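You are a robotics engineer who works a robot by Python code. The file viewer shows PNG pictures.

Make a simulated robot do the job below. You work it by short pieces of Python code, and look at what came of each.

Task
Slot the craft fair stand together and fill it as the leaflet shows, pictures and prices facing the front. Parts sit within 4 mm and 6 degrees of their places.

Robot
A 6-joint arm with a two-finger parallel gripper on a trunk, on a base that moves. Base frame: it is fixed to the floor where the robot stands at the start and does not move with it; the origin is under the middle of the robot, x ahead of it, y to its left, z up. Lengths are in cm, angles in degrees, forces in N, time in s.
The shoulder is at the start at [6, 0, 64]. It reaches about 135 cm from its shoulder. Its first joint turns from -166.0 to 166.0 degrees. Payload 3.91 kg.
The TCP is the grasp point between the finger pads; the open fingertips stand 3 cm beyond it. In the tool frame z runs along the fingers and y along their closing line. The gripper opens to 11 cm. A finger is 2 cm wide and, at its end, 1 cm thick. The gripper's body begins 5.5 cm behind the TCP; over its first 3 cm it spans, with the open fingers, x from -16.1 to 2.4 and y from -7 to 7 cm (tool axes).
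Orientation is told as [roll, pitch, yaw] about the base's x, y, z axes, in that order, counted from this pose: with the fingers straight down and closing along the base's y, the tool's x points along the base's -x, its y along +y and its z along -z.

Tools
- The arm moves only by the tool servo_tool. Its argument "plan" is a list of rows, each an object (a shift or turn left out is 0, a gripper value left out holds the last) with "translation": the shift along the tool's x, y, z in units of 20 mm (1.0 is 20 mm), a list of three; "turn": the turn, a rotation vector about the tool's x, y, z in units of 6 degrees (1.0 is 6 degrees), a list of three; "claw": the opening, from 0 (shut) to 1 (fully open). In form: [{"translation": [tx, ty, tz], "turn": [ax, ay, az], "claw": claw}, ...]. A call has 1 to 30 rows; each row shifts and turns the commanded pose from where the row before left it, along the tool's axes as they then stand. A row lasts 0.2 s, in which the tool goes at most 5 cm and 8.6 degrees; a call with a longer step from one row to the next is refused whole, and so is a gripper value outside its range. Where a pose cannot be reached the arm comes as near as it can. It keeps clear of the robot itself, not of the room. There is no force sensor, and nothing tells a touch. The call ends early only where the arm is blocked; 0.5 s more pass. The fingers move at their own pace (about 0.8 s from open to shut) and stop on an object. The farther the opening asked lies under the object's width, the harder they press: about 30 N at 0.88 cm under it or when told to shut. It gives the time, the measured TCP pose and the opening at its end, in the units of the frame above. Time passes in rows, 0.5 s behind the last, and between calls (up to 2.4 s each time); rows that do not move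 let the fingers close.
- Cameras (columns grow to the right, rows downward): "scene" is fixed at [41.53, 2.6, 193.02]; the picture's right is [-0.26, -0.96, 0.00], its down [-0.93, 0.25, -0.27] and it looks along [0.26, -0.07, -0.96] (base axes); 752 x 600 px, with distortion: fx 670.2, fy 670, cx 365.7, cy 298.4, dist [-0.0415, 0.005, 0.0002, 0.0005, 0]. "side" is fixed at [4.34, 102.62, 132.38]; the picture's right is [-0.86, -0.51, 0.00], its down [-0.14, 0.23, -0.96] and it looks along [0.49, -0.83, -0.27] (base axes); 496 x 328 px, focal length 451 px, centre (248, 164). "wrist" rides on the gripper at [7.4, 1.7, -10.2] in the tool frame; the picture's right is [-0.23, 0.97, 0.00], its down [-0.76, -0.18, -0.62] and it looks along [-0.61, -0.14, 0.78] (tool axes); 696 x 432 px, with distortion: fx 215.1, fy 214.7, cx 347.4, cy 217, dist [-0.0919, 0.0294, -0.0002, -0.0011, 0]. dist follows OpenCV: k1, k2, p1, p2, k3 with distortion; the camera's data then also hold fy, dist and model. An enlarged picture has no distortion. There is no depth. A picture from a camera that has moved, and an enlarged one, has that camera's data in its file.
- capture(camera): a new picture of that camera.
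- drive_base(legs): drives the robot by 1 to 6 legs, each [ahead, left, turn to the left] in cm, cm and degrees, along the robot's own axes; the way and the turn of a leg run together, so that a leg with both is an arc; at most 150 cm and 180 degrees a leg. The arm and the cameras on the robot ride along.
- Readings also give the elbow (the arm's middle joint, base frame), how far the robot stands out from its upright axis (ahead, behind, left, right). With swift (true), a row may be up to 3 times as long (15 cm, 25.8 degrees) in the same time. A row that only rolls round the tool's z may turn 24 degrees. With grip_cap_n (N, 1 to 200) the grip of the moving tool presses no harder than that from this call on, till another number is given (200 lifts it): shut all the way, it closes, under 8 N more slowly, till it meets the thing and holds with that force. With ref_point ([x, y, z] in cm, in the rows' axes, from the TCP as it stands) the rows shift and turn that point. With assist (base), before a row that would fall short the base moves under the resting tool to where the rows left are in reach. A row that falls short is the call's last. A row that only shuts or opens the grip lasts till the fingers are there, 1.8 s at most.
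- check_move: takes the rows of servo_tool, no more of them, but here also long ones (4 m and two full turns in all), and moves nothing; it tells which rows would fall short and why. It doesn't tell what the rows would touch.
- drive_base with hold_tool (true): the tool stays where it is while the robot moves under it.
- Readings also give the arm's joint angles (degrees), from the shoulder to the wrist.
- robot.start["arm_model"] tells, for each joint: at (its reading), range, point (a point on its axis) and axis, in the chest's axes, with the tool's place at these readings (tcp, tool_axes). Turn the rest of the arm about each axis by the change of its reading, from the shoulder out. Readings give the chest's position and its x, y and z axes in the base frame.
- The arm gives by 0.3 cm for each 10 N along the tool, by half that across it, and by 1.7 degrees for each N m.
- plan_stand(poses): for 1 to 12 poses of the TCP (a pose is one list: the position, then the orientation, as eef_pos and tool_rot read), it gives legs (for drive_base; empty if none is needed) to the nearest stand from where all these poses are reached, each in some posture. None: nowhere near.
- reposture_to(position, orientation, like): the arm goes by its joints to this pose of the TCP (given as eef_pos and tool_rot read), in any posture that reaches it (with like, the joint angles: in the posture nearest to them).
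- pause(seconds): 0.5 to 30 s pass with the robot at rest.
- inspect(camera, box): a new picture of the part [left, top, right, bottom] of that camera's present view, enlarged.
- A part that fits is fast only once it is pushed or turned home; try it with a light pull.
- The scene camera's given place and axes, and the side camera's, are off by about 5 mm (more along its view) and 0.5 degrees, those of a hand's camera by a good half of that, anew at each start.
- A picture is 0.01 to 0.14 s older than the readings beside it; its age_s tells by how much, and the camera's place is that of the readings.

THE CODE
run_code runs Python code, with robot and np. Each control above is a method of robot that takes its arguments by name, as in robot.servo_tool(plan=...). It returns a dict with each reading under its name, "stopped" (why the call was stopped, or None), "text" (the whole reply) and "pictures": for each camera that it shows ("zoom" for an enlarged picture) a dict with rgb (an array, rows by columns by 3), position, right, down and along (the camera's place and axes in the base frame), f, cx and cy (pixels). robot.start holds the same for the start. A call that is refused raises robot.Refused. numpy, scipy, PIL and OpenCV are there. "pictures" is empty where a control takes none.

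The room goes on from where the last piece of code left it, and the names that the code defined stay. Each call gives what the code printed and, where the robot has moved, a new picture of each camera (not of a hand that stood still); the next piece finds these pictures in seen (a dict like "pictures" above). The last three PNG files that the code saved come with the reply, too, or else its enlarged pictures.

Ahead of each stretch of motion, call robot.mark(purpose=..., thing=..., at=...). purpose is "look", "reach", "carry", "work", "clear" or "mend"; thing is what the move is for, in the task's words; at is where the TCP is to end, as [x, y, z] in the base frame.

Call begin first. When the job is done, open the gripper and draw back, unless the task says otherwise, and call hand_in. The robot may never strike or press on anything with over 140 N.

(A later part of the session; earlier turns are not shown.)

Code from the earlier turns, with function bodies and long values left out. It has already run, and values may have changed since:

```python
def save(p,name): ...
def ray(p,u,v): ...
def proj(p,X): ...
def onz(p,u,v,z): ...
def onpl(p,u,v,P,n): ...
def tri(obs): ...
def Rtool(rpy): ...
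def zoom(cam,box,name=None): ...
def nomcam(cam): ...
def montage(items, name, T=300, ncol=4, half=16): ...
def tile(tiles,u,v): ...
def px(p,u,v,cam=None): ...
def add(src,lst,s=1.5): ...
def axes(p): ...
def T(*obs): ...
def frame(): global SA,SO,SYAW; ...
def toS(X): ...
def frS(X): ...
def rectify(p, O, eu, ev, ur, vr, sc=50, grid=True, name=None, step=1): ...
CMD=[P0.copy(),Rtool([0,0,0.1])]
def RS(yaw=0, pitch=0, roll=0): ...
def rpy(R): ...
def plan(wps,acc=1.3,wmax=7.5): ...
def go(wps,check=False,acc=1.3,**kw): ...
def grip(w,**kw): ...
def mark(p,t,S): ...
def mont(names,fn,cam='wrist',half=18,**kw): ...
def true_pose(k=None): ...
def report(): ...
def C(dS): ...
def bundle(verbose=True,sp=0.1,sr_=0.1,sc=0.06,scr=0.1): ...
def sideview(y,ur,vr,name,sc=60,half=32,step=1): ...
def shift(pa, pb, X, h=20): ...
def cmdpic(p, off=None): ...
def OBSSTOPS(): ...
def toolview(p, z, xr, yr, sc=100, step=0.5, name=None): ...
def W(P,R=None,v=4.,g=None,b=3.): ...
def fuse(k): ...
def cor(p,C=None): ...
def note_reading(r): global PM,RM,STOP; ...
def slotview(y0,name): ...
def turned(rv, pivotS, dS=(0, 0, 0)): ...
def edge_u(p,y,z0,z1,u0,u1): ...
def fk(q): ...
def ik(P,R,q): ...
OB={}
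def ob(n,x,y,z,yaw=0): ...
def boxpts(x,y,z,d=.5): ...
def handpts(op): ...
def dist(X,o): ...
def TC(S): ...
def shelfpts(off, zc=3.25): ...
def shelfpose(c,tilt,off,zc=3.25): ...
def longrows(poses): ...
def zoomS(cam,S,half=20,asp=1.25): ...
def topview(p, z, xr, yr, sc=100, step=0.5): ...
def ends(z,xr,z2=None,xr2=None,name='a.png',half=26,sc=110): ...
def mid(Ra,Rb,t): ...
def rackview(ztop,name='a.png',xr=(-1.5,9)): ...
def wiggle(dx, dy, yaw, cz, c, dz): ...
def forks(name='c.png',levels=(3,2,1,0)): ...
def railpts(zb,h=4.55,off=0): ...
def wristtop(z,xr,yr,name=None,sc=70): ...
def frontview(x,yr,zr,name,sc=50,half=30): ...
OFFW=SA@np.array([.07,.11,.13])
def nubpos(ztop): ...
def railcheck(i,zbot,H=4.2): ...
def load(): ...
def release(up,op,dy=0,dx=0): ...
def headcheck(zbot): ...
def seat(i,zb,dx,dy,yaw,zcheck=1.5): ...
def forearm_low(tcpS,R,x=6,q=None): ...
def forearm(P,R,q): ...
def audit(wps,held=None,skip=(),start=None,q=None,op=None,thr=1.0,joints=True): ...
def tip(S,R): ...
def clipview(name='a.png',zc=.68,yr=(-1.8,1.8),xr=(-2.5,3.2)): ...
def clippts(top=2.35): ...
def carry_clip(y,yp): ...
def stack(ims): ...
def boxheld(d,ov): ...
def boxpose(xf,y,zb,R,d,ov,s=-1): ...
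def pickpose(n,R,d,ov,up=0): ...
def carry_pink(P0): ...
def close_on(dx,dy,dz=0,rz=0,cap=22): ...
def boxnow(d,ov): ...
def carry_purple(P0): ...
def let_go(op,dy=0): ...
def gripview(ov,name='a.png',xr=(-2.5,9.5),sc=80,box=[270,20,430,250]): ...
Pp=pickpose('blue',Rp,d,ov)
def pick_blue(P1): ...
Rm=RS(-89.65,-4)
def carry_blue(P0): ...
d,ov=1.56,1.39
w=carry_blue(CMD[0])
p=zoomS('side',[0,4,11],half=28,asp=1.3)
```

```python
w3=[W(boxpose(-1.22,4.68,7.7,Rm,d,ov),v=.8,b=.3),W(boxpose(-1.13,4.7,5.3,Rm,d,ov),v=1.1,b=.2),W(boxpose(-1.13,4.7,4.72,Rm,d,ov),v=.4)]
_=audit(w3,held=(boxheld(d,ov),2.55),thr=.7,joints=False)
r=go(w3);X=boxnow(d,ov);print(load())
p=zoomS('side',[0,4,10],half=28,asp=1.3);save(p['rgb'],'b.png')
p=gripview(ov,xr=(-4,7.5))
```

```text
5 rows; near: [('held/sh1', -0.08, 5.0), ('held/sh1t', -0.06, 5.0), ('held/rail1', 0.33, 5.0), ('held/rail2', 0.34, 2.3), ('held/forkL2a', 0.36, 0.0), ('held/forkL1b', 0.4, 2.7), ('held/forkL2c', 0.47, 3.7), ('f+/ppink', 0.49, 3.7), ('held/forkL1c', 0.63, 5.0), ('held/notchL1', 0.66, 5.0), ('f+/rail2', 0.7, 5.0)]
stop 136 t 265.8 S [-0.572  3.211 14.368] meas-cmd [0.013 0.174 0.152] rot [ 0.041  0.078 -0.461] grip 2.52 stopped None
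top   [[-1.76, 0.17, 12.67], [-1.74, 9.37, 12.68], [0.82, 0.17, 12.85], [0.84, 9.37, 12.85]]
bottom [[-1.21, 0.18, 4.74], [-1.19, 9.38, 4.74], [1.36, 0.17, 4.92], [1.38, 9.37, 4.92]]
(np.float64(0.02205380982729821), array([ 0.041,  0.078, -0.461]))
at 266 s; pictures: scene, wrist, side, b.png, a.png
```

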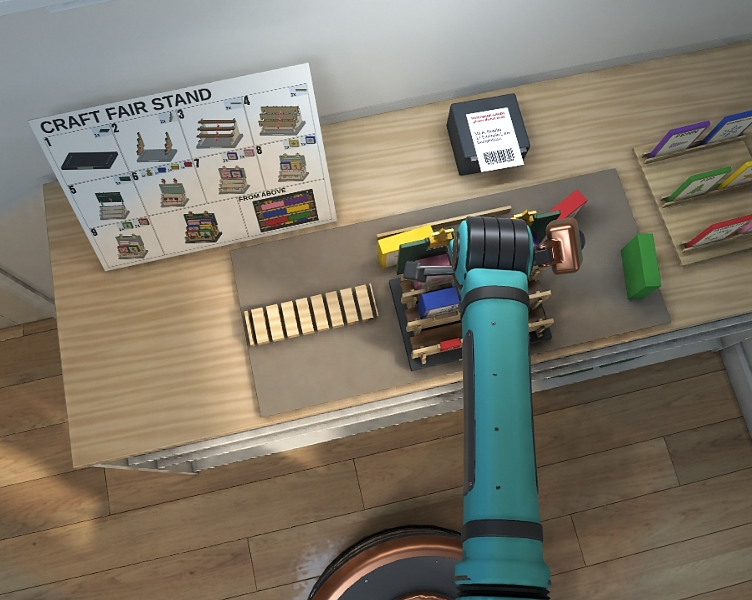

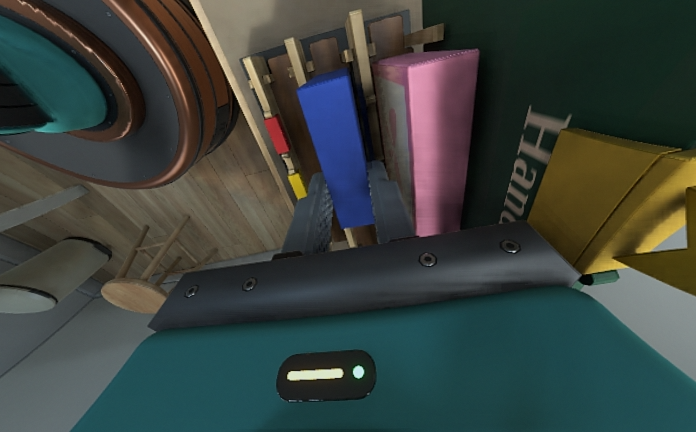

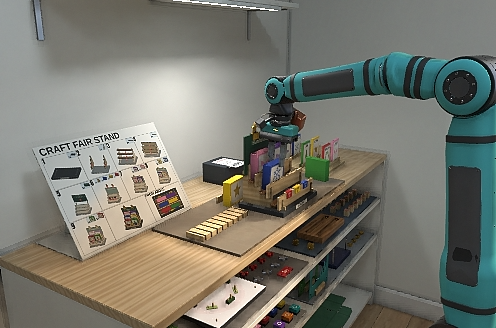

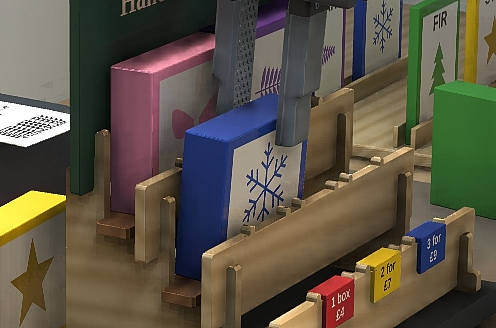

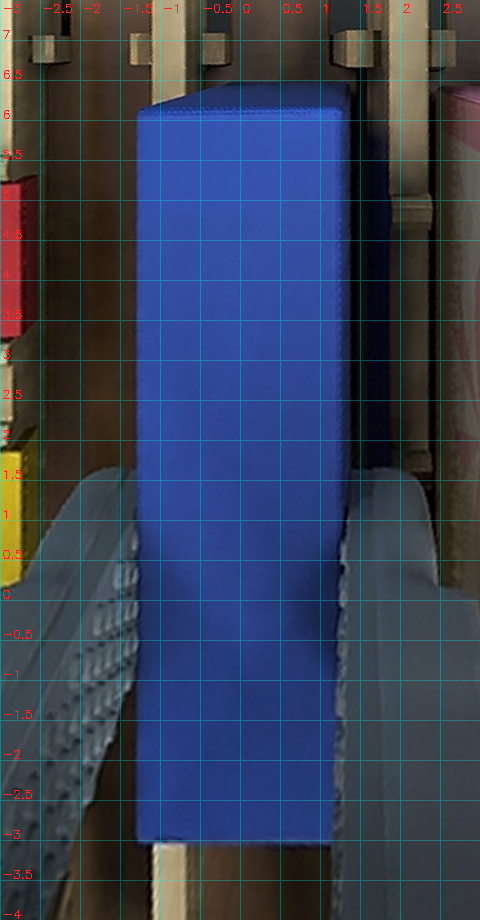

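```python
d,ov=-2.8,1.35
Rp=RS(-85,5);Pp=pickpose('yellow',Rp,d,ov)+SA@np.array([-.06,0,0]);print(toS(Pp+OFFW))
up=-CMD[1][:,2];P1=CMD[0]-CMD[1][:,1]*.05
def pick_yel(P1):
    return [W(P1+up*1.8,v=.6,b=.5),W(P1+up*5+SA@np.array([-.6,0,0]),v=2,b=1),W(TC([-2,6,28]),b=3,v=3.5),W(TC([7,11,28.5]),mid(Rm,Rp,.6),g=3.9,b=3),W(Pp-Rp[:,2]*18+SA@np.array([.5,0,0]),Rp,b=3),W(Pp-Rp[:,2]*4,v=3,b=1),W(Pp,v=1.6)]
st,q=audit(pick_yel(P1),op=3.05,thr=2.2,start=(P1,CMD[1]))
ob('pbluebox',(-1.2,1.42),(.17,9.38),(4.8,12.75))
def carry_yel(P0):
    return [W(P0-Rp[:,2]*3,v=1.3,b=1),W(TC([14,9,36.5]),mid(Rp,Rm,.3),v=3.8,b=3),W(TC([-2.5,0,36.5]),Rm,v=3.8,b=3),W(boxpose(-2,-5.3,14,Rm,d,ov),v=3.5,b=1.5),W(boxpose(-1.4,-4.85,10.5,Rm,d,ov),v=2.2,b=.6),W(boxpose(-1.25,-4.8,8.3,Rm,d,ov),v=1.2)]
s2,q2=audit(carry_yel(st[0]),held=(boxheld(d,ov),2.55),start=st,q=q,op=2.55,skip=('yellow',),thr=2)
s3,q3=audit([W(boxpose(-1.2,-4.8,4.8,Rm,d,ov),v=1)],held=(boxheld(d,ov),2.55),start=s2,q=q2,op=2.55,skip=('yellow',),thr=1.)
```

```text
[12.337 11.197  7.82 ]
21 rows; near: [('f+/ppink', 0.29, 0.0), ('f+/pstarLp', 0.55, 9.7), ('f+/yellow', 0.58, 21.0), ('f-/yellow', 0.6, 20.3), ('body/header', 0.7, 21.0), ('f+/rail2', 0.7, 0.0), ('body/pstarL', 0.75, 0.0), ('body/hnub2', 1.05, 2.0), ('body/pstarLp', 1.22, 1.3), ('f-/backL', 1.42, 21.0), ('body/forkL3b', 1.42, 21.0), ('body/hnub3', 1.7, 18.7)]
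  q end [ 9. 16.  0. 89. -1. 81. 78.] min [ 9. -1.  0. 69. -1. 75. 73.] max [ 19.  17.   0. 100.   1.  99.  79.] maxstep [2. 4. 0. 5. 1. 3. 1.]
23 rows; near: [('held/mat', -0.13, 0.0), ('held/forkR2a', 0.3, 22.0), ('held/pbluebox', 0.35, 23.0), ('held/rail2', 0.43, 23.0), ('held/table', 0.49, 0.0), ('held/rail1', 0.65, 23.0), ('held/forkR2c', 0.67, 23.0), ('body/header', 0.7, 0.0), ('held/forkR2b', 1.07, 23.0), ('body/pstarL', 1.12, 4.0), ('f+/ppurple', 1.19, 23.0), ('body/pstarRp', 1.2, 23.0)]
  q end [23.  2.  0. 94.  2. 79. 68.] min [ 9.  2.  0. 54. -1. 79. 68.] max [ 24.  19.   0.  94.   2. 109.  78.] maxstep [3. 4. 0. 6. 1. 4. 2.]
4 rows; near: [('held/sh1', -0.0, 4.0), ('held/sh1t', 0.02, 4.0), ('held/rail1', 0.27, 3.7), ('held/forkR1b', 0.3, 2.3), ('held/forkR2a', 0.32, 4.0), ('held/pbluebox', 0.35, 0.0), ('held/rail2', 0.4, 2.3), ('held/forkR2c', 0.43, 4.0), ('held/forkR1c', 0.57, 3.7), ('held/notchR1', 0.68, 4.0), ('body/pstarR', 0.78, 4.0), ('f+/ppurple', 0.82, 3.7)]
  q end [23.  3.  0. 98.  2. 76. 68.] min [23.  2.  0. 94.  2. 76. 68.] max [23.  3.  0. 98.  2. 79. 68.] maxstep [0. 0. 0. 1. 0. 1. 0.]
at 266 s; pictures: none, as the robot has not moved
```

```python
def pick_yel(P1):
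    return [W(P1+up*1.8,v=.6,b=.5),W(P1+up*5+SA@np.array([-.6,0,0]),v=2,b=1),W(TC([-3,7,29.5]),b=3,v=3.5),W(TC([7,11.5,30]),mid(Rm,Rp,.6),g=3.9,b=3),W(Pp-Rp[:,2]*19+SA@np.array([.8,0,0]),Rp,b=3),W(Pp-Rp[:,2]*4,v=3,b=1),W(Pp,v=1.6)]
st,q=audit(pick_yel(P1),op=3.05,thr=2.2,start=(P1,CMD[1]),skip=('pbluebox',),joints=False)
mark('clear','blue box',[-1.5,3.2,19.4])
r=let_go(3.05,-.05)
w=pick_yel(CMD[0])
r=go(w[:2])
a=wristtop(12.75,(-2.5,6),(-1.5,11),'a.png',sc=70)
```

```text
22 rows; near: [('f+/ppink', 0.29, 0.0), ('f+/yellow', 0.58, 22.0), ('f-/yellow', 0.6, 21.3), ('body/header', 0.7, 22.0), ('f+/rail2', 0.7, 0.0), ('body/pstarL', 0.75, 0.0), ('body/hnub2', 1.05, 2.0), ('body/pstarLp', 1.22, 1.3), ('f-/backL', 1.42, 22.0), ('body/forkL3b', 1.42, 22.0), ('body/hnub3', 1.7, 19.3), ('body/ppink', 1.89, 22.0)]
stop 137 t 266.6 S [-0.471  3.151 14.32 ] meas-cmd [0.165 0.113 0.107] rot [ 0.108  0.169 -0.422] grip 3.02 stopped None
stop 138 t 268.2 S [-1.432  3.131 19.114] meas-cmd [ 0.152  0.093 -0.087] rot [ 0.033  0.088 -0.403] grip 3.02 stopped None
at 268 s; pictures: scene, wrist, side, a.png
```

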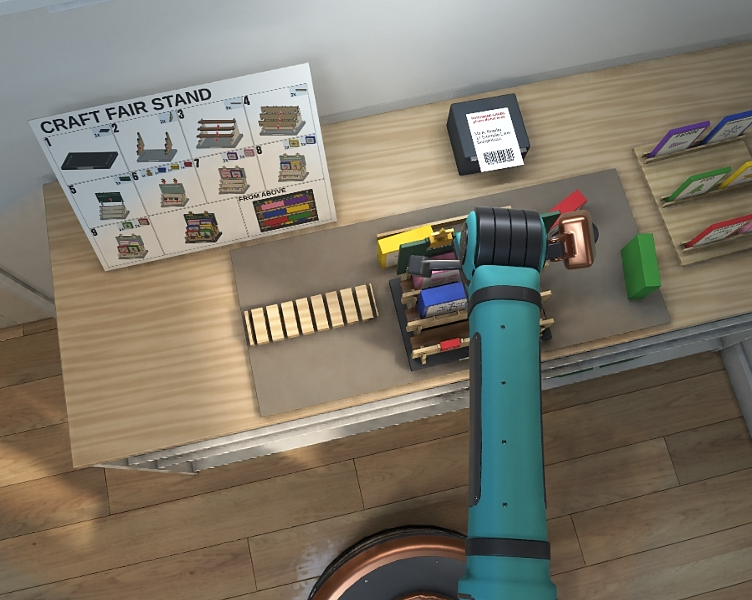

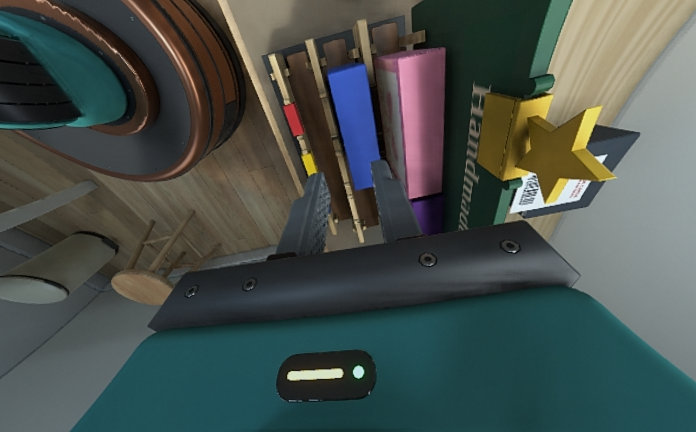

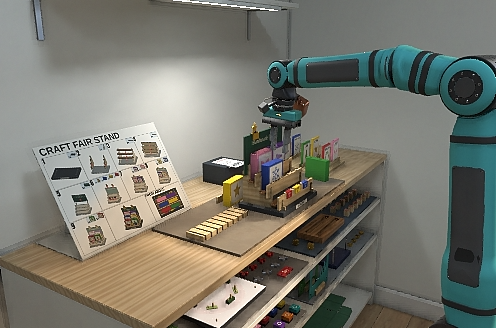

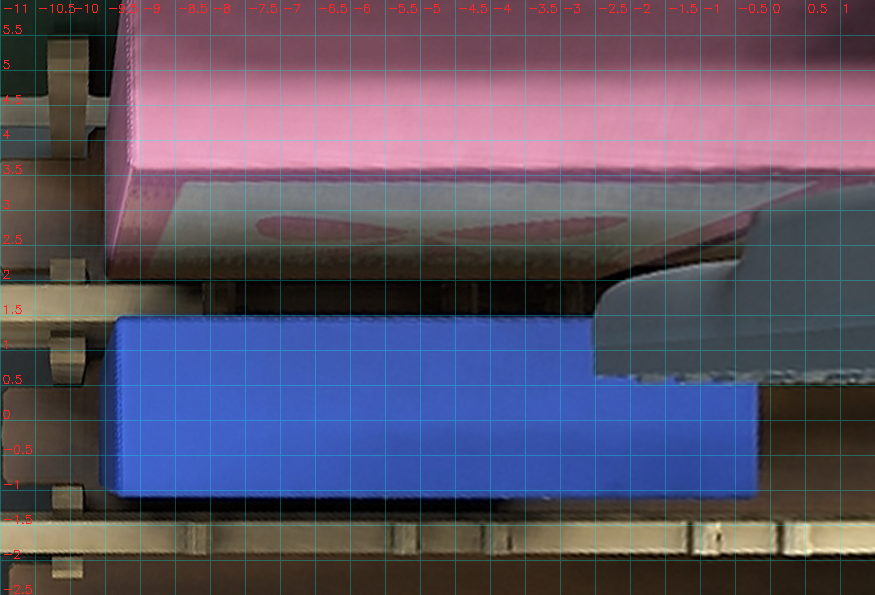

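```python
ob('pbluebox',(-1.12,1.46),(.17,9.36),(4.8,12.75))
mark('reach','yellow box',toS(Pp+OFFW))
r=go(w[2:])
p=gripview(9.16-toS(PM)[2],xr=(-6,4),box=[290,110,410,260])
a=wristtop(6.16,(10,15),(5,14),'b.png',sc=90)
```

```text
stop 139 t 272.1 S [12.392 11.189  7.765] meas-cmd [0.125 0.102 0.075] rot [ 0.094 -0.109 -0.23 ] grip 3.98 stopped None
at 272 s; pictures: scene, wrist, side, a.png, b.png
```

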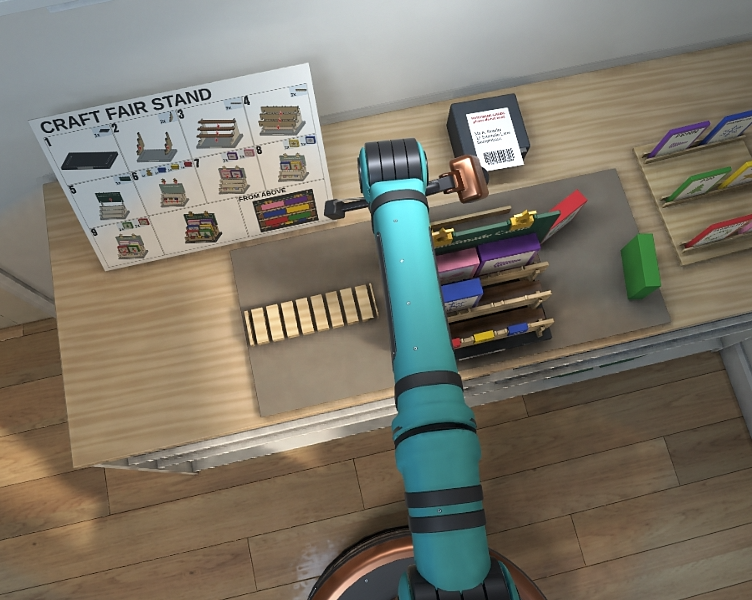

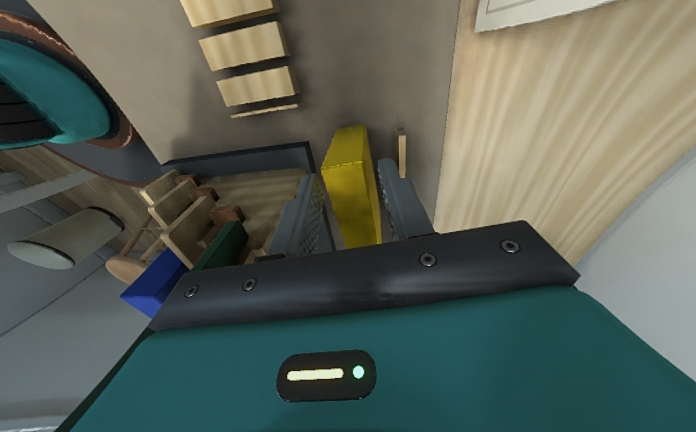

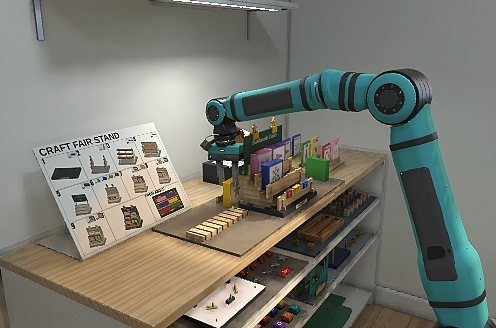

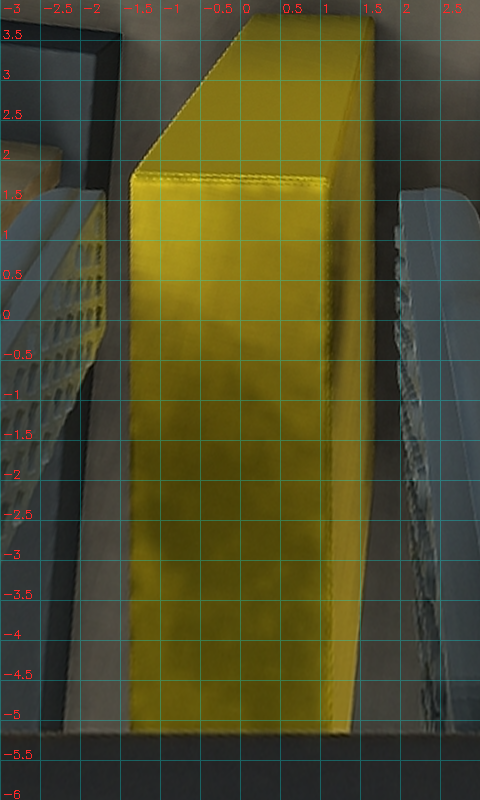

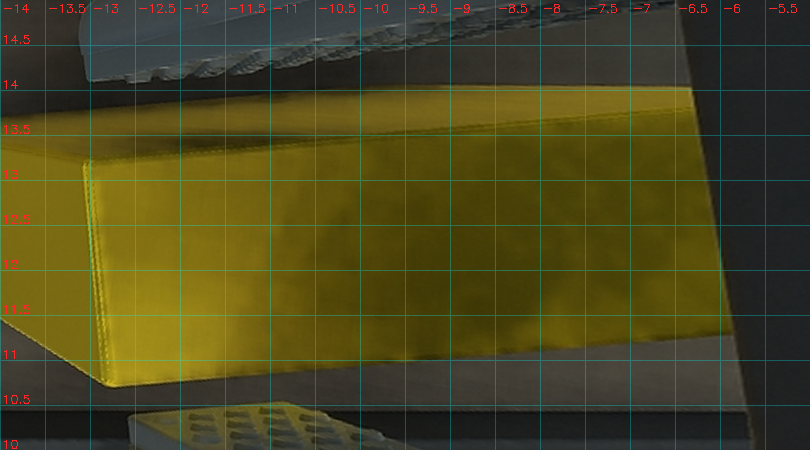

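```python
r=grip(0,grip_cap_n=22)
p=gripview(9.16-toS(PM)[2]+.1,xr=(-6,4),box=[290,110,410,260])
p=zoomS('side',[12,9,5],half=24,asp=1.3);save(p['rgb'],'b.png')
```

```text
stop 140 t 273.6 S [12.396 11.154  7.731] meas-cmd [0.128 0.067 0.041] rot [ 0.167 -0.087 -0.164] grip 2.64 stopped None
at 274 s; pictures: scene, wrist, side, a.png, b.png
```

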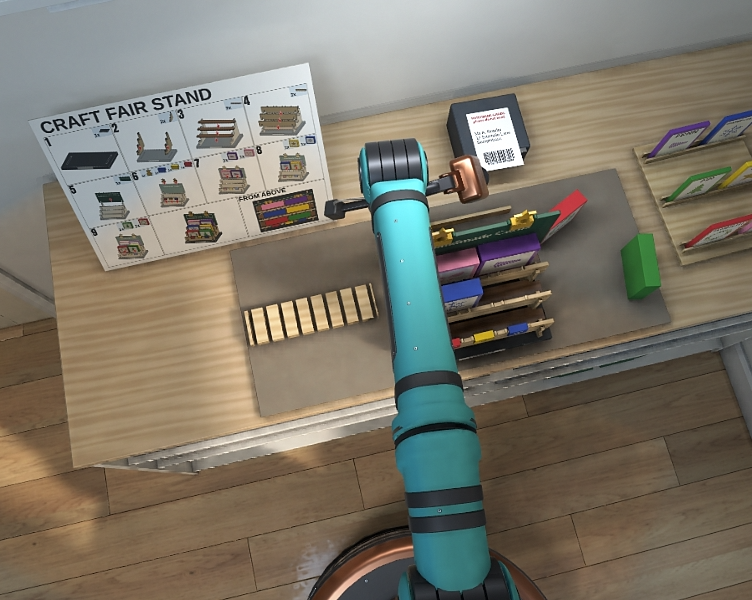

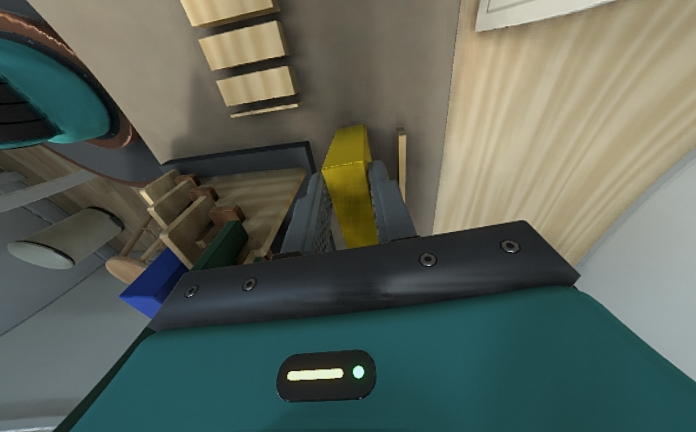

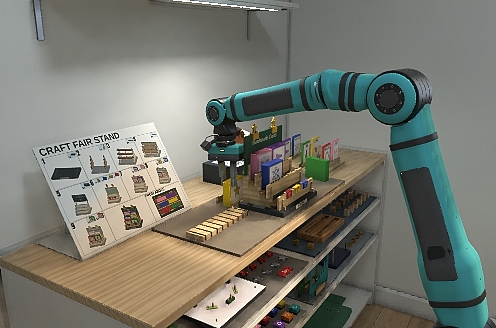

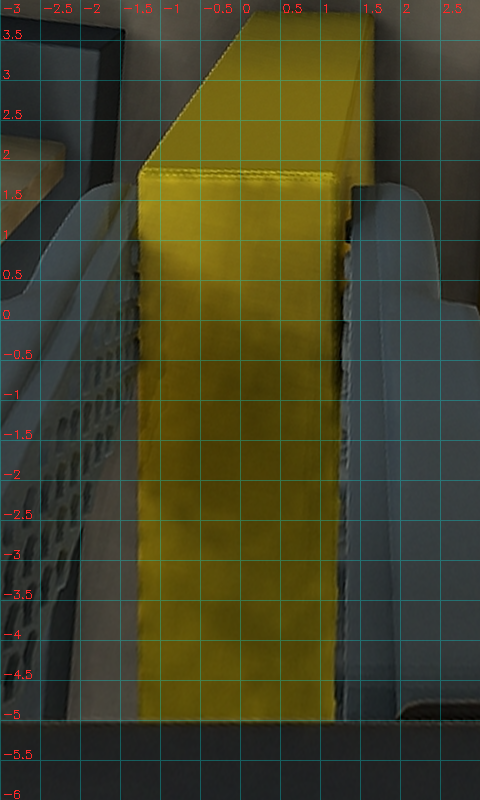

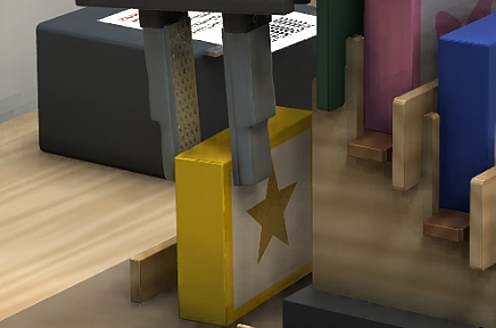

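```python
del OB['yellow'];d,ov=-2.78,1.45
mark('carry','yellow box',[-.55,-2,14.3])
P0=CMD[0]
w=[W(P0-Rp[:,2]*3,v=1.3,b=1),W(TC([14.5,9,36.5]),mid(Rp,Rm,.3),v=3.8,b=3),W(TC([-3,0,36.5]),Rm,v=3.8,b=3),W(boxpose(-2.3,-5.1,14.5,Rm,d,ov),v=3.5)]
_=audit(w,held=(boxheld(d,ov),2.55),thr=2,joints=False)
r=go(w);X=boxnow(d,ov)
p=gripview(ov,xr=(-6,4),box=[290,110,410,260])
p=zoomS('side',[-1,-4,17],half=28,asp=1.3);save(p['rgb'],'b.png')
```

```text
20 rows; near: [('held/mat', -0.03, 0.0), ('held/table', 0.59, 0.0), ('body/header', 0.7, 0.0), ('body/pstarL', 1.18, 4.0), ('body/forkL3b', 1.42, 0.0), ('body/hnub3', 1.56, 4.3), ('body/pstarLp', 1.66, 4.3), ('body/ppink', 1.89, 0.0), ('forearm/pstarLp', 1.9, 0.0), ('held/pbluebox', 1.94, 20.0), ('held/pstarLp', 1.99, 12.0)]
stop 141 t 278.0 S [-1.534 -2.553 24.065] meas-cmd [ 0.244 -0.13   0.13 ] rot [-0.005 -0.132 -0.181] grip 2.57 stopped None
top   [[-2.69, -9.94, 22.43], [-2.71, -0.74, 22.42], [-0.11, -9.93, 22.62], [-0.14, -0.73, 22.61]]
bottom [[-2.11, -9.94, 14.5], [-2.14, -0.74, 14.5], [0.46, -9.93, 14.69], [0.43, -0.73, 14.68]]
at 278 s; pictures: scene, wrist, side, a.png, b.png
```

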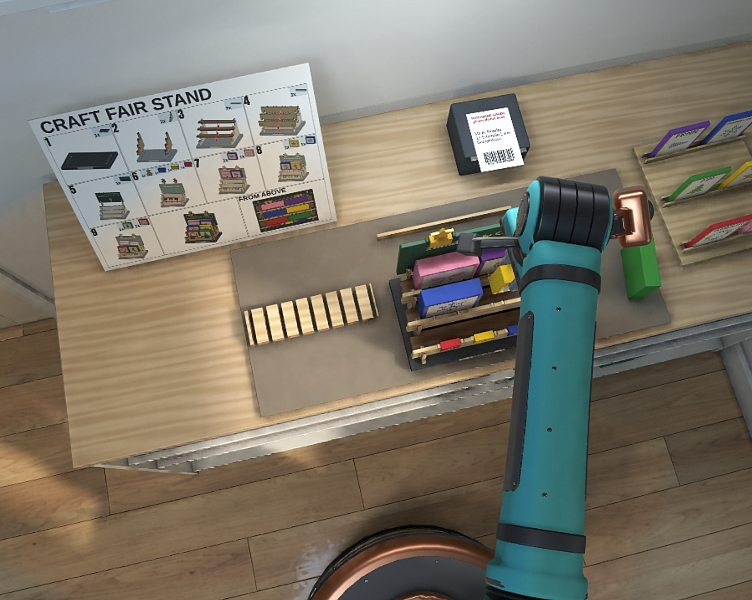

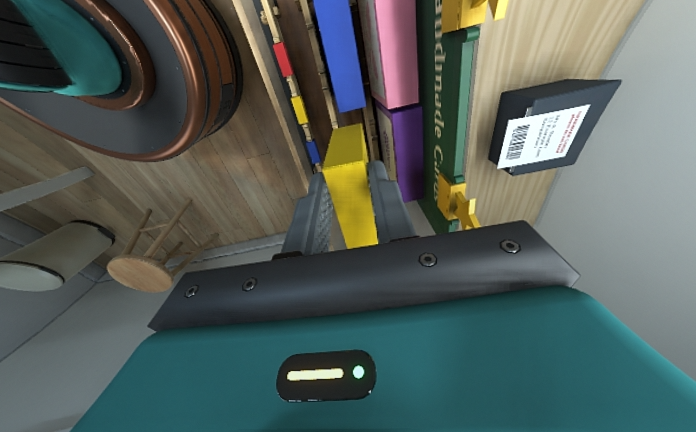

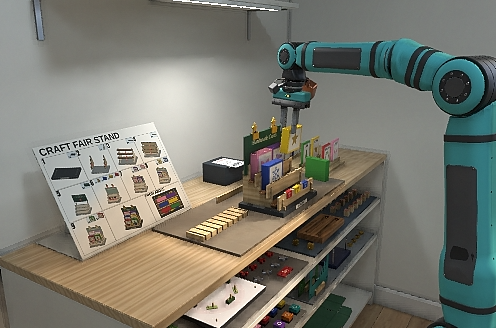

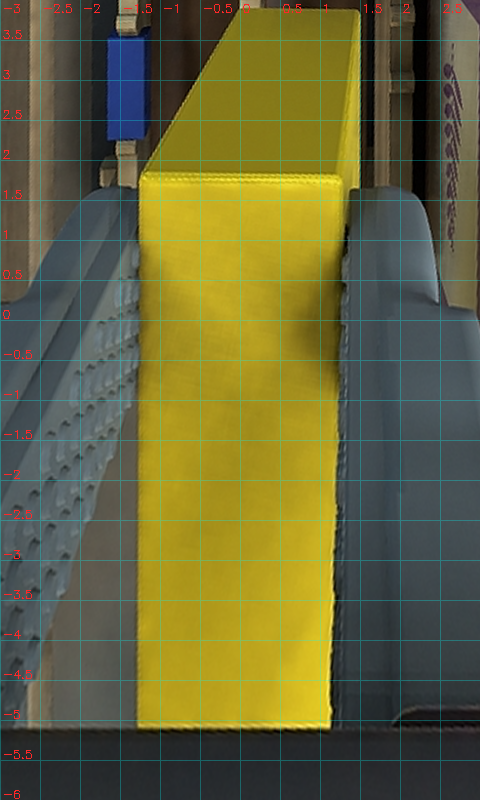

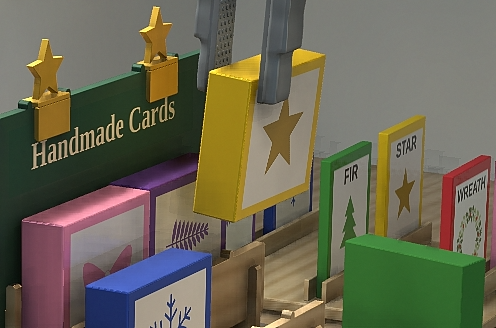

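```python
p=zoom('wrist',[310,110,390,150]);toolview(p,10.95-ov,(0,4),(-2.5,2.5),sc=120,step=.5,name='a.png')
sk=.2
def bp(xf,y,zb,R): return boxpose(xf,y,zb,R,d,ov)-R[:,1]*sk
Rm2=RS(-89.75,-3.2)
w=[W(bp(-1.5,-4.72,12.5,Rm2),Rm2,v=1.8,b=.6),W(bp(-1.38,-4.7,8.3,Rm2),v=1.5)]
_=audit(w,held=(boxheld(d,ov)+[0,.15,0],2.55),thr=1,joints=False)
```

```text
5 rows; near: [('held/pbluebox', 0.26, 5.0), ('held/forkR2a', 0.41, 4.7), ('held/rail1', 0.56, 5.0), ('held/rail2', 0.61, 5.0), ('held/forkR2c', 0.8, 5.0)]
at 278 s; pictures: a.png
```

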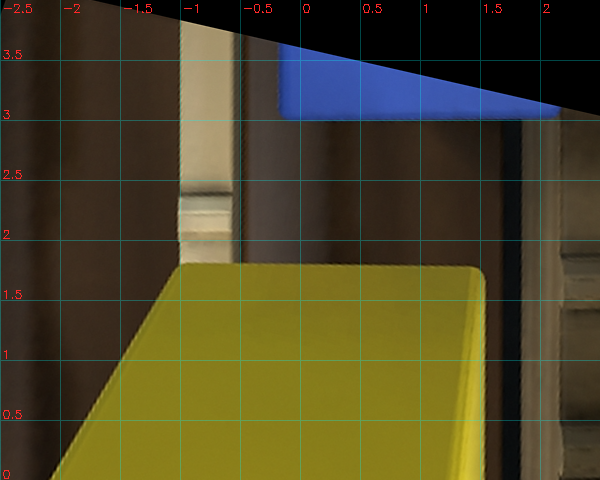

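```python
sk=.24;d=-2.8
w=[W(bp(-1.5,-4.78,12.8,Rm2),Rm2,v=1.8,b=.6),W(bp(-1.36,-4.74,8.3,Rm2),v=1.5)]
r=go(w)
def bnow(): 
    X=toS(PM+np.array([[d+a,b+sk,10.95-ov] for b in(-1.29,1.29) for a in(-4.6,4.6)])@RM.T);print('bottom',X.round(2).tolist())
bnow()
p=zoomS('side',[0,-3,11],half=28,asp=1.3);save(p['rgb'],'b.png')
a=wristtop(12.75,(-3,3),(-3,5),'a.png',sc=90)
```

```text
stop 142 t 279.6 S [-0.841 -2.121 17.798] meas-cmd [ 0.098 -0.075  0.086] rot [-0.106 -0.119  0.011] grip 2.57 stopped None
bottom [[-1.31, -9.54, 8.27], [-1.35, -0.34, 8.25], [1.27, -9.53, 8.42], [1.23, -0.33, 8.4]]
at 280 s; pictures: scene, wrist, side, b.png, a.png
```

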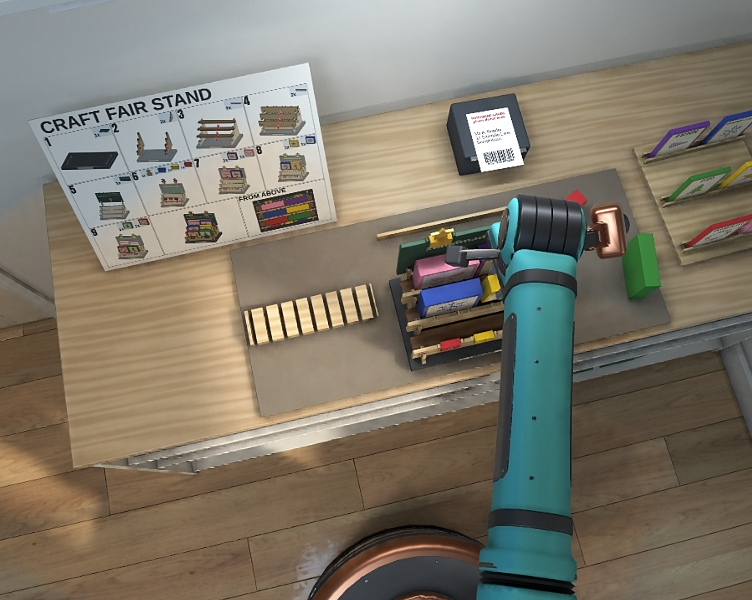

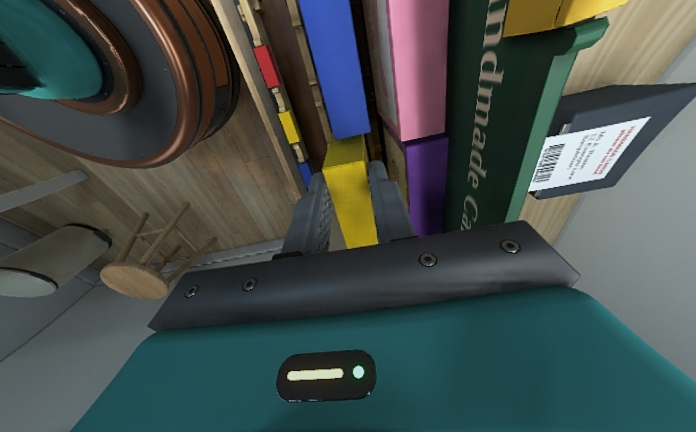

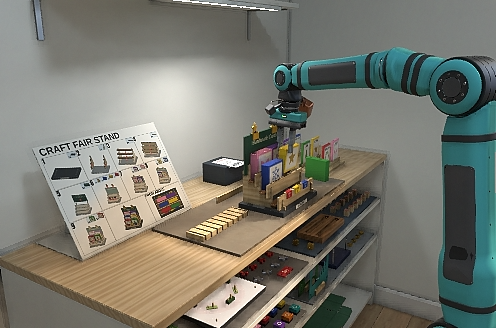

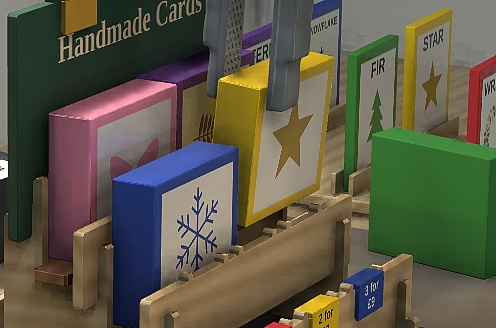

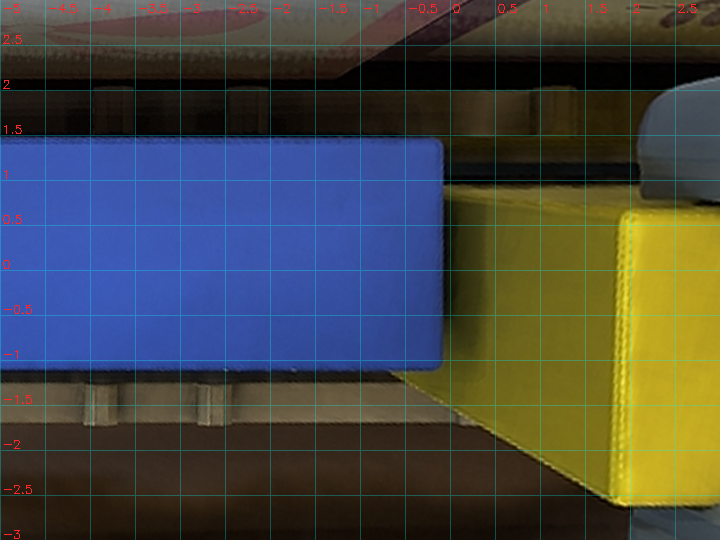

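```python
w3=[W(bp(-1.3,-4.68,7.6,Rm2),v=.8,b=.3),W(bp(-1.23,-4.68,5.3,Rm2),v=1.1,b=.2),W(bp(-1.23,-4.68,4.72,Rm2),v=.4)]
r=go(w3);bnow();print(load())
p=zoomS('side',[0,-2,10],half=28,asp=1.3);save(p['rgb'],'b.png')
a=wristtop(12.75,(-3,3),(-7,4),'a.png',sc=80)
```

```text
stop 143 t 280.9 S [-0.763 -1.894 14.423] meas-cmd [0.046 0.092 0.29 ] rot [-0.275 -0.241  0.022] grip 2.57 stopped None
bottom [[-1.21, -9.34, 4.91], [-1.25, -0.14, 4.87], [1.37, -9.33, 5.07], [1.33, -0.13, 5.02]]
(np.float64(0.1604822636107741), array([-0.275, -0.241,  0.022]))
at 281 s; pictures: scene, wrist, side, b.png, a.png
```

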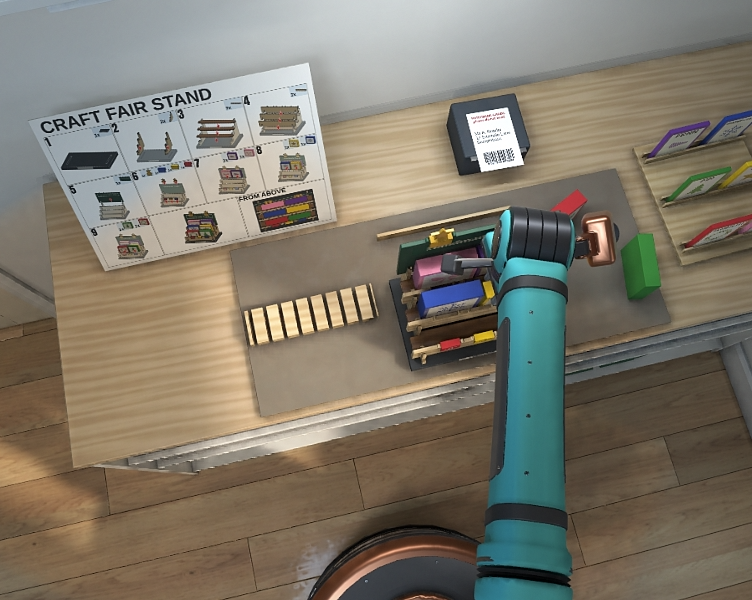

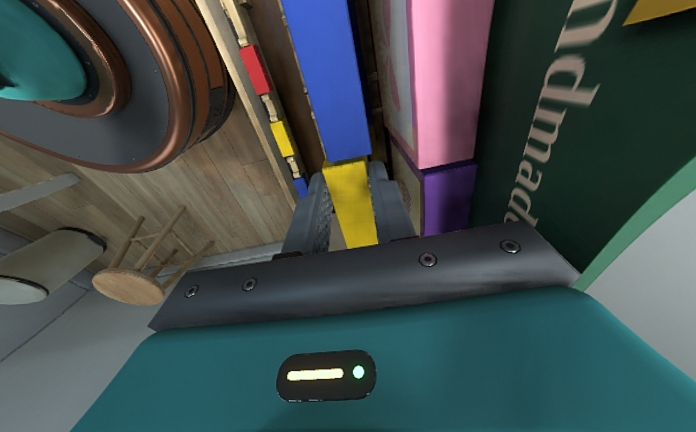

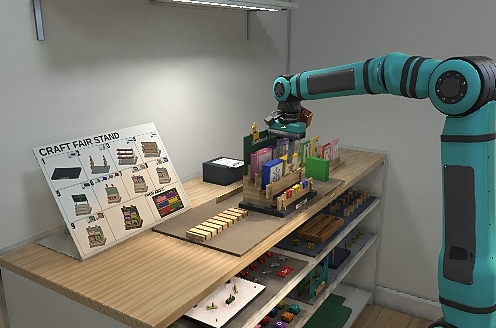

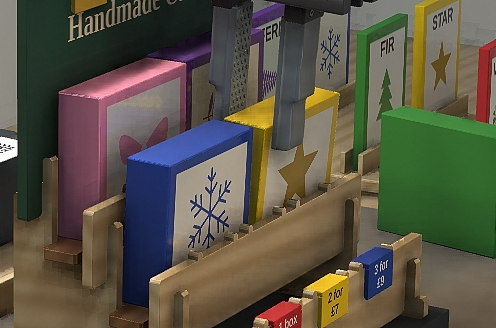

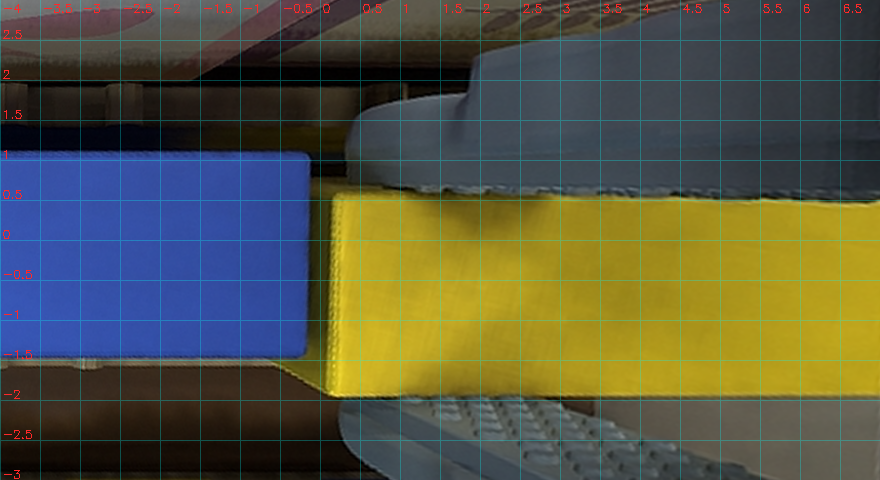

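```python
mark('clear','yellow box',[-1.7,-1.9,19.4])
r=release(.15,3.05)
up=-CMD[1][:,2]
r=go([W(CMD[0]+up*1.8,v=.6,b=.5),W(CMD[0]+up*5+SA@np.array([-.8,0,0]),v=2)])
a=wristtop(12.75,(-3,3),(-10,5),'a.png',sc=75)
p=zoomS('side',[0,0,10],half=30,asp=1.3);save(p['rgb'],'b.png')
```

```text
stop 144 t 281.9 S [-0.712 -2.065 14.251] meas-cmd [ 0.097 -0.079 -0.031] rot [-0.084 -0.119 -0.367] grip 3.06 stopped None
stop 145 t 283.5 S [-1.785 -2.023 19.353] meas-cmd [ 0.103 -0.037  0.079] rot [-0.103 -0.078 -0.402] grip 3.07 stopped None
at 283 s; pictures: scene, wrist, side, a.png, b.png
```

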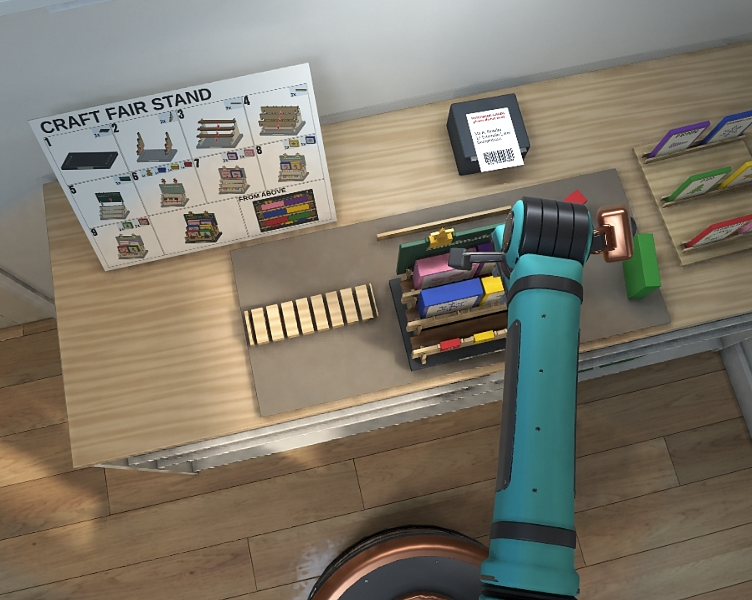

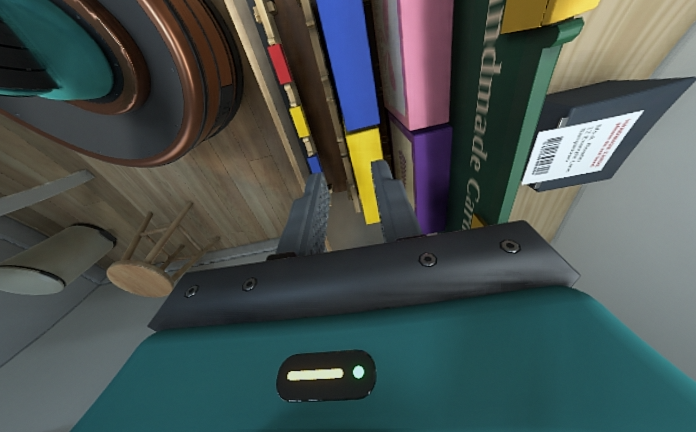

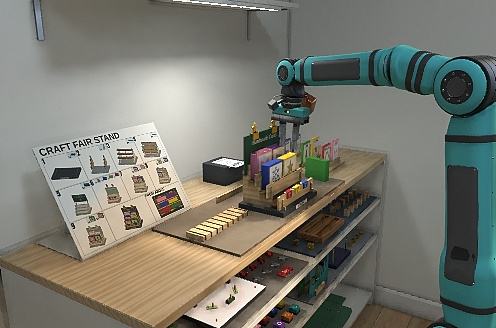

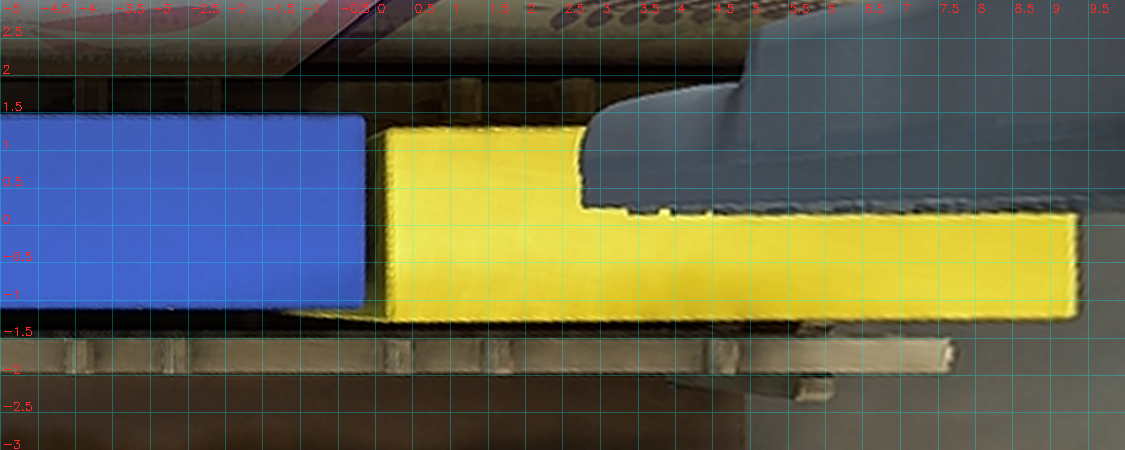

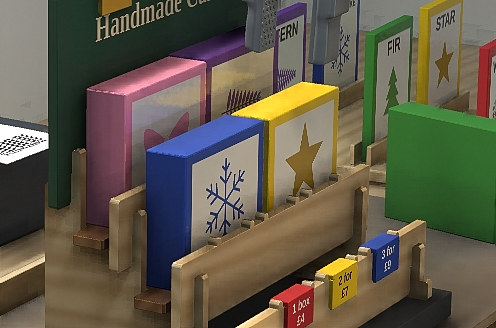

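```python
ob('pyelbox',(-1.28,1.31),(-9.36,-.14),(4.8,12.75));ob('rail1',(-2.33,-1.68),(-11.8,11.8),(3.2,7.8));ob('rail0',(-6.26,-5.63),(-11.8,11.8),(.2,4.8))
d,ov=2.6,1.25;sk=0
Rp=RS(-64.9);Pp=pickpose('red',Rp,d,ov);print(toS(Pp+OFFW))
Rb=RS(-89.7,-3.2)
wp=[W(TC([-3,-12,22.5]),mid(Rm2,Rp,.3),v=3.5,b=4),W(TC([4,-21,22]),mid(Rm2,Rp,.8),g=4.0,b=3),W(Pp+SA@np.array([.3,-.3,12]),Rp,b=3.5),W(Pp+[0,0,4],v=3,b=1),W(Pp,v=1.8)]
st,q=audit(wp,thr=2.5)
def carry_red(P0):
    return [W(P0+[0,0,3],v=1.3,b=1),W(P0+SA@np.array([0,-.8,12.5]),v=3.2,b=3),W(TC([-8,-21.5,20]),mid(Rp,Rb,.5),v=3.8,b=4),W(boxpose(-7.8,2.5,8,Rb,d,ov),Rb,v=3.8,b=3),W(boxpose(-5.7,4.7,6.6,Rb,d,ov),v=2.2,b=.6),W(boxpose(-5.2,4.7,5.25,Rb,d,ov),v=1.0)]
s2,q2=audit(carry_red(st[0]),held=(boxheld(d,ov),2.55),start=st,q=q,op=2.55,skip=('red',),thr=2)
s3,q3=audit([W(boxpose(-5.1,4.8,4.7,Rb,d,ov),v=1),W(boxpose(-5.1,4.8,1.8,Rb,d,ov),v=1)],held=(boxheld(d,ov),2.55),start=s2,q=q2,op=2.55,skip=('red',),thr=1.)
```

```text
[ 12.711 -20.73    7.91 ]
15 rows; near: [('f-/red', 0.69, 15.0), ('f+/red', 0.71, 15.0), ('lamp/cardrack', 1.31, 15.0), ('cam/header', 1.91, 13.0), ('body/pstarRp', 2.28, 0.0), ('f+/ppurple', 2.28, 0.0), ('f+/ppink', 2.31, 0.0)]
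  q end [31. 24.  0. 76.  0. 80. 36.] min [23.  2.  0. 64.  0. 80. 35.] max [34. 25.  0. 94.  1. 92. 68.] maxstep [3. 4. 0. 5. 0. 3. 6.]
21 rows; near: [('held/mat', -0.01, 0.0), ('held/rail1', 0.3, 21.0), ('held/forkL1a', 0.39, 21.0), ('held/pred', 0.54, 21.0), ('held/pyel', 0.55, 21.0), ('held/table', 0.61, 0.0), ('held/rail0', 0.61, 21.0), ('held/forkL1c', 0.65, 21.0), ('f+/pbluebox', 0.87, 21.0), ('held/forkL1b', 1.09, 21.0), ('held/sh1', 1.19, 21.0), ('lamp/cardrack', 1.31, 0.0)]
  q end [ 20.  -2.   0. 102.   1.  77.  71.] min [20. -3.  0. 64.  0. 77. 35.] max [ 40.  25.   0. 102.   1.  92.  71.] maxstep [3. 3. 0. 5. 0. 3. 5.]
4 rows; near: [('held/sh0', -0.0, 4.0), ('held/sh0t', 0.02, 4.0), ('held/pred', 0.08, 4.0), ('held/pyel', 0.11, 4.0), ('held/rail1', 0.2, 2.3), ('held/forkL1a', 0.29, 4.0), ('held/forkL0b', 0.3, 2.3), ('held/rail0', 0.35, 3.7), ('held/forkL1c', 0.37, 1.0), ('f+/pbluebox', 0.41, 4.0), ('held/forkL0c', 0.61, 4.0), ('held/notchL0', 0.67, 4.0)]
  q end [ 20.  -1.   0. 105.   1.  73.  71.] min [ 20.  -2.   0. 102.   1.  73.  71.] max [ 20.  -1.   0. 105.   1.  77.  71.] maxstep [0. 0. 0. 1. 0. 1. 0.]
at 283 s; pictures: none, as the robot has not moved
```

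```python
mark('reach','red box',toS(Pp+OFFW))
r=go(wp)
p=gripview(9.16-toS(PM)[2],xr=(-3,8.5))
```

```text
stop 146 t 286.8 S [ 12.758 -20.996   7.612] meas-cmd [ 0.117 -0.156 -0.168] rot [ 0.036  0.187 -0.312] grip 4.05 stopped None
at 287 s; pictures: scene, wrist, side, a.png
```

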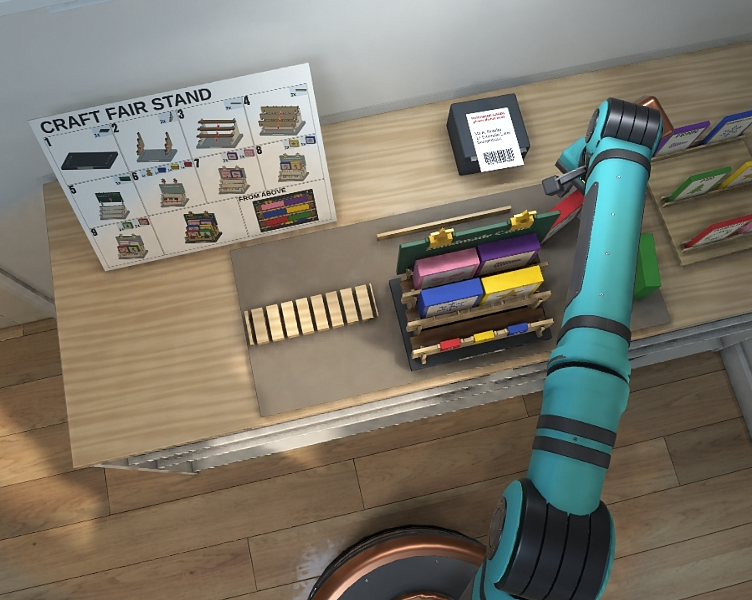

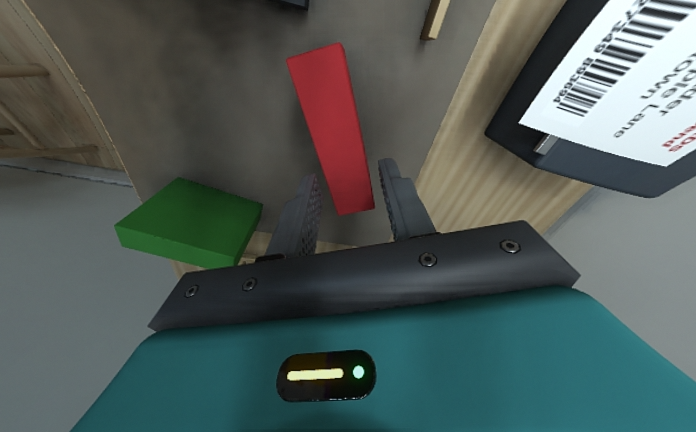

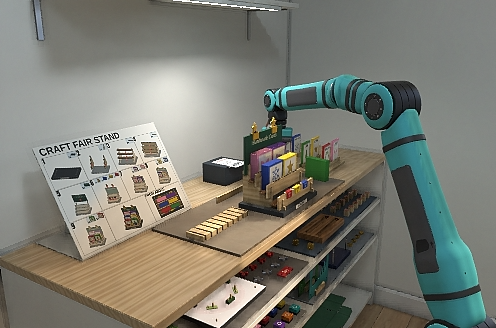

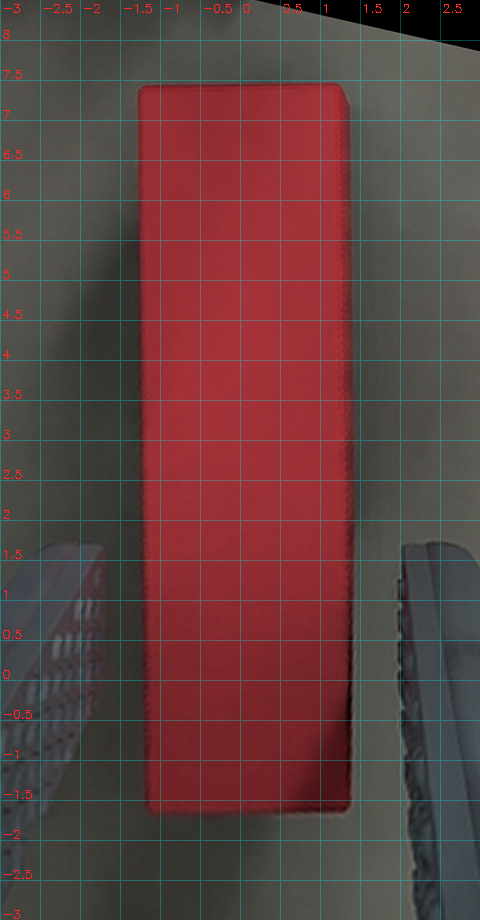

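```python
r=close_on(0,.06,-.22,-.5)
p=gripview(9.16-toS(PM)[2],xr=(-3,8.5))
```

```text
stop 147 t 288.6 S [ 12.694 -21.055   7.938] meas-cmd [-0.001 -0.24  -0.062] rot [ 0.066 -0.03  -0.204] grip 2.55 stopped None
at 289 s; pictures: scene, wrist, side, a.png
```

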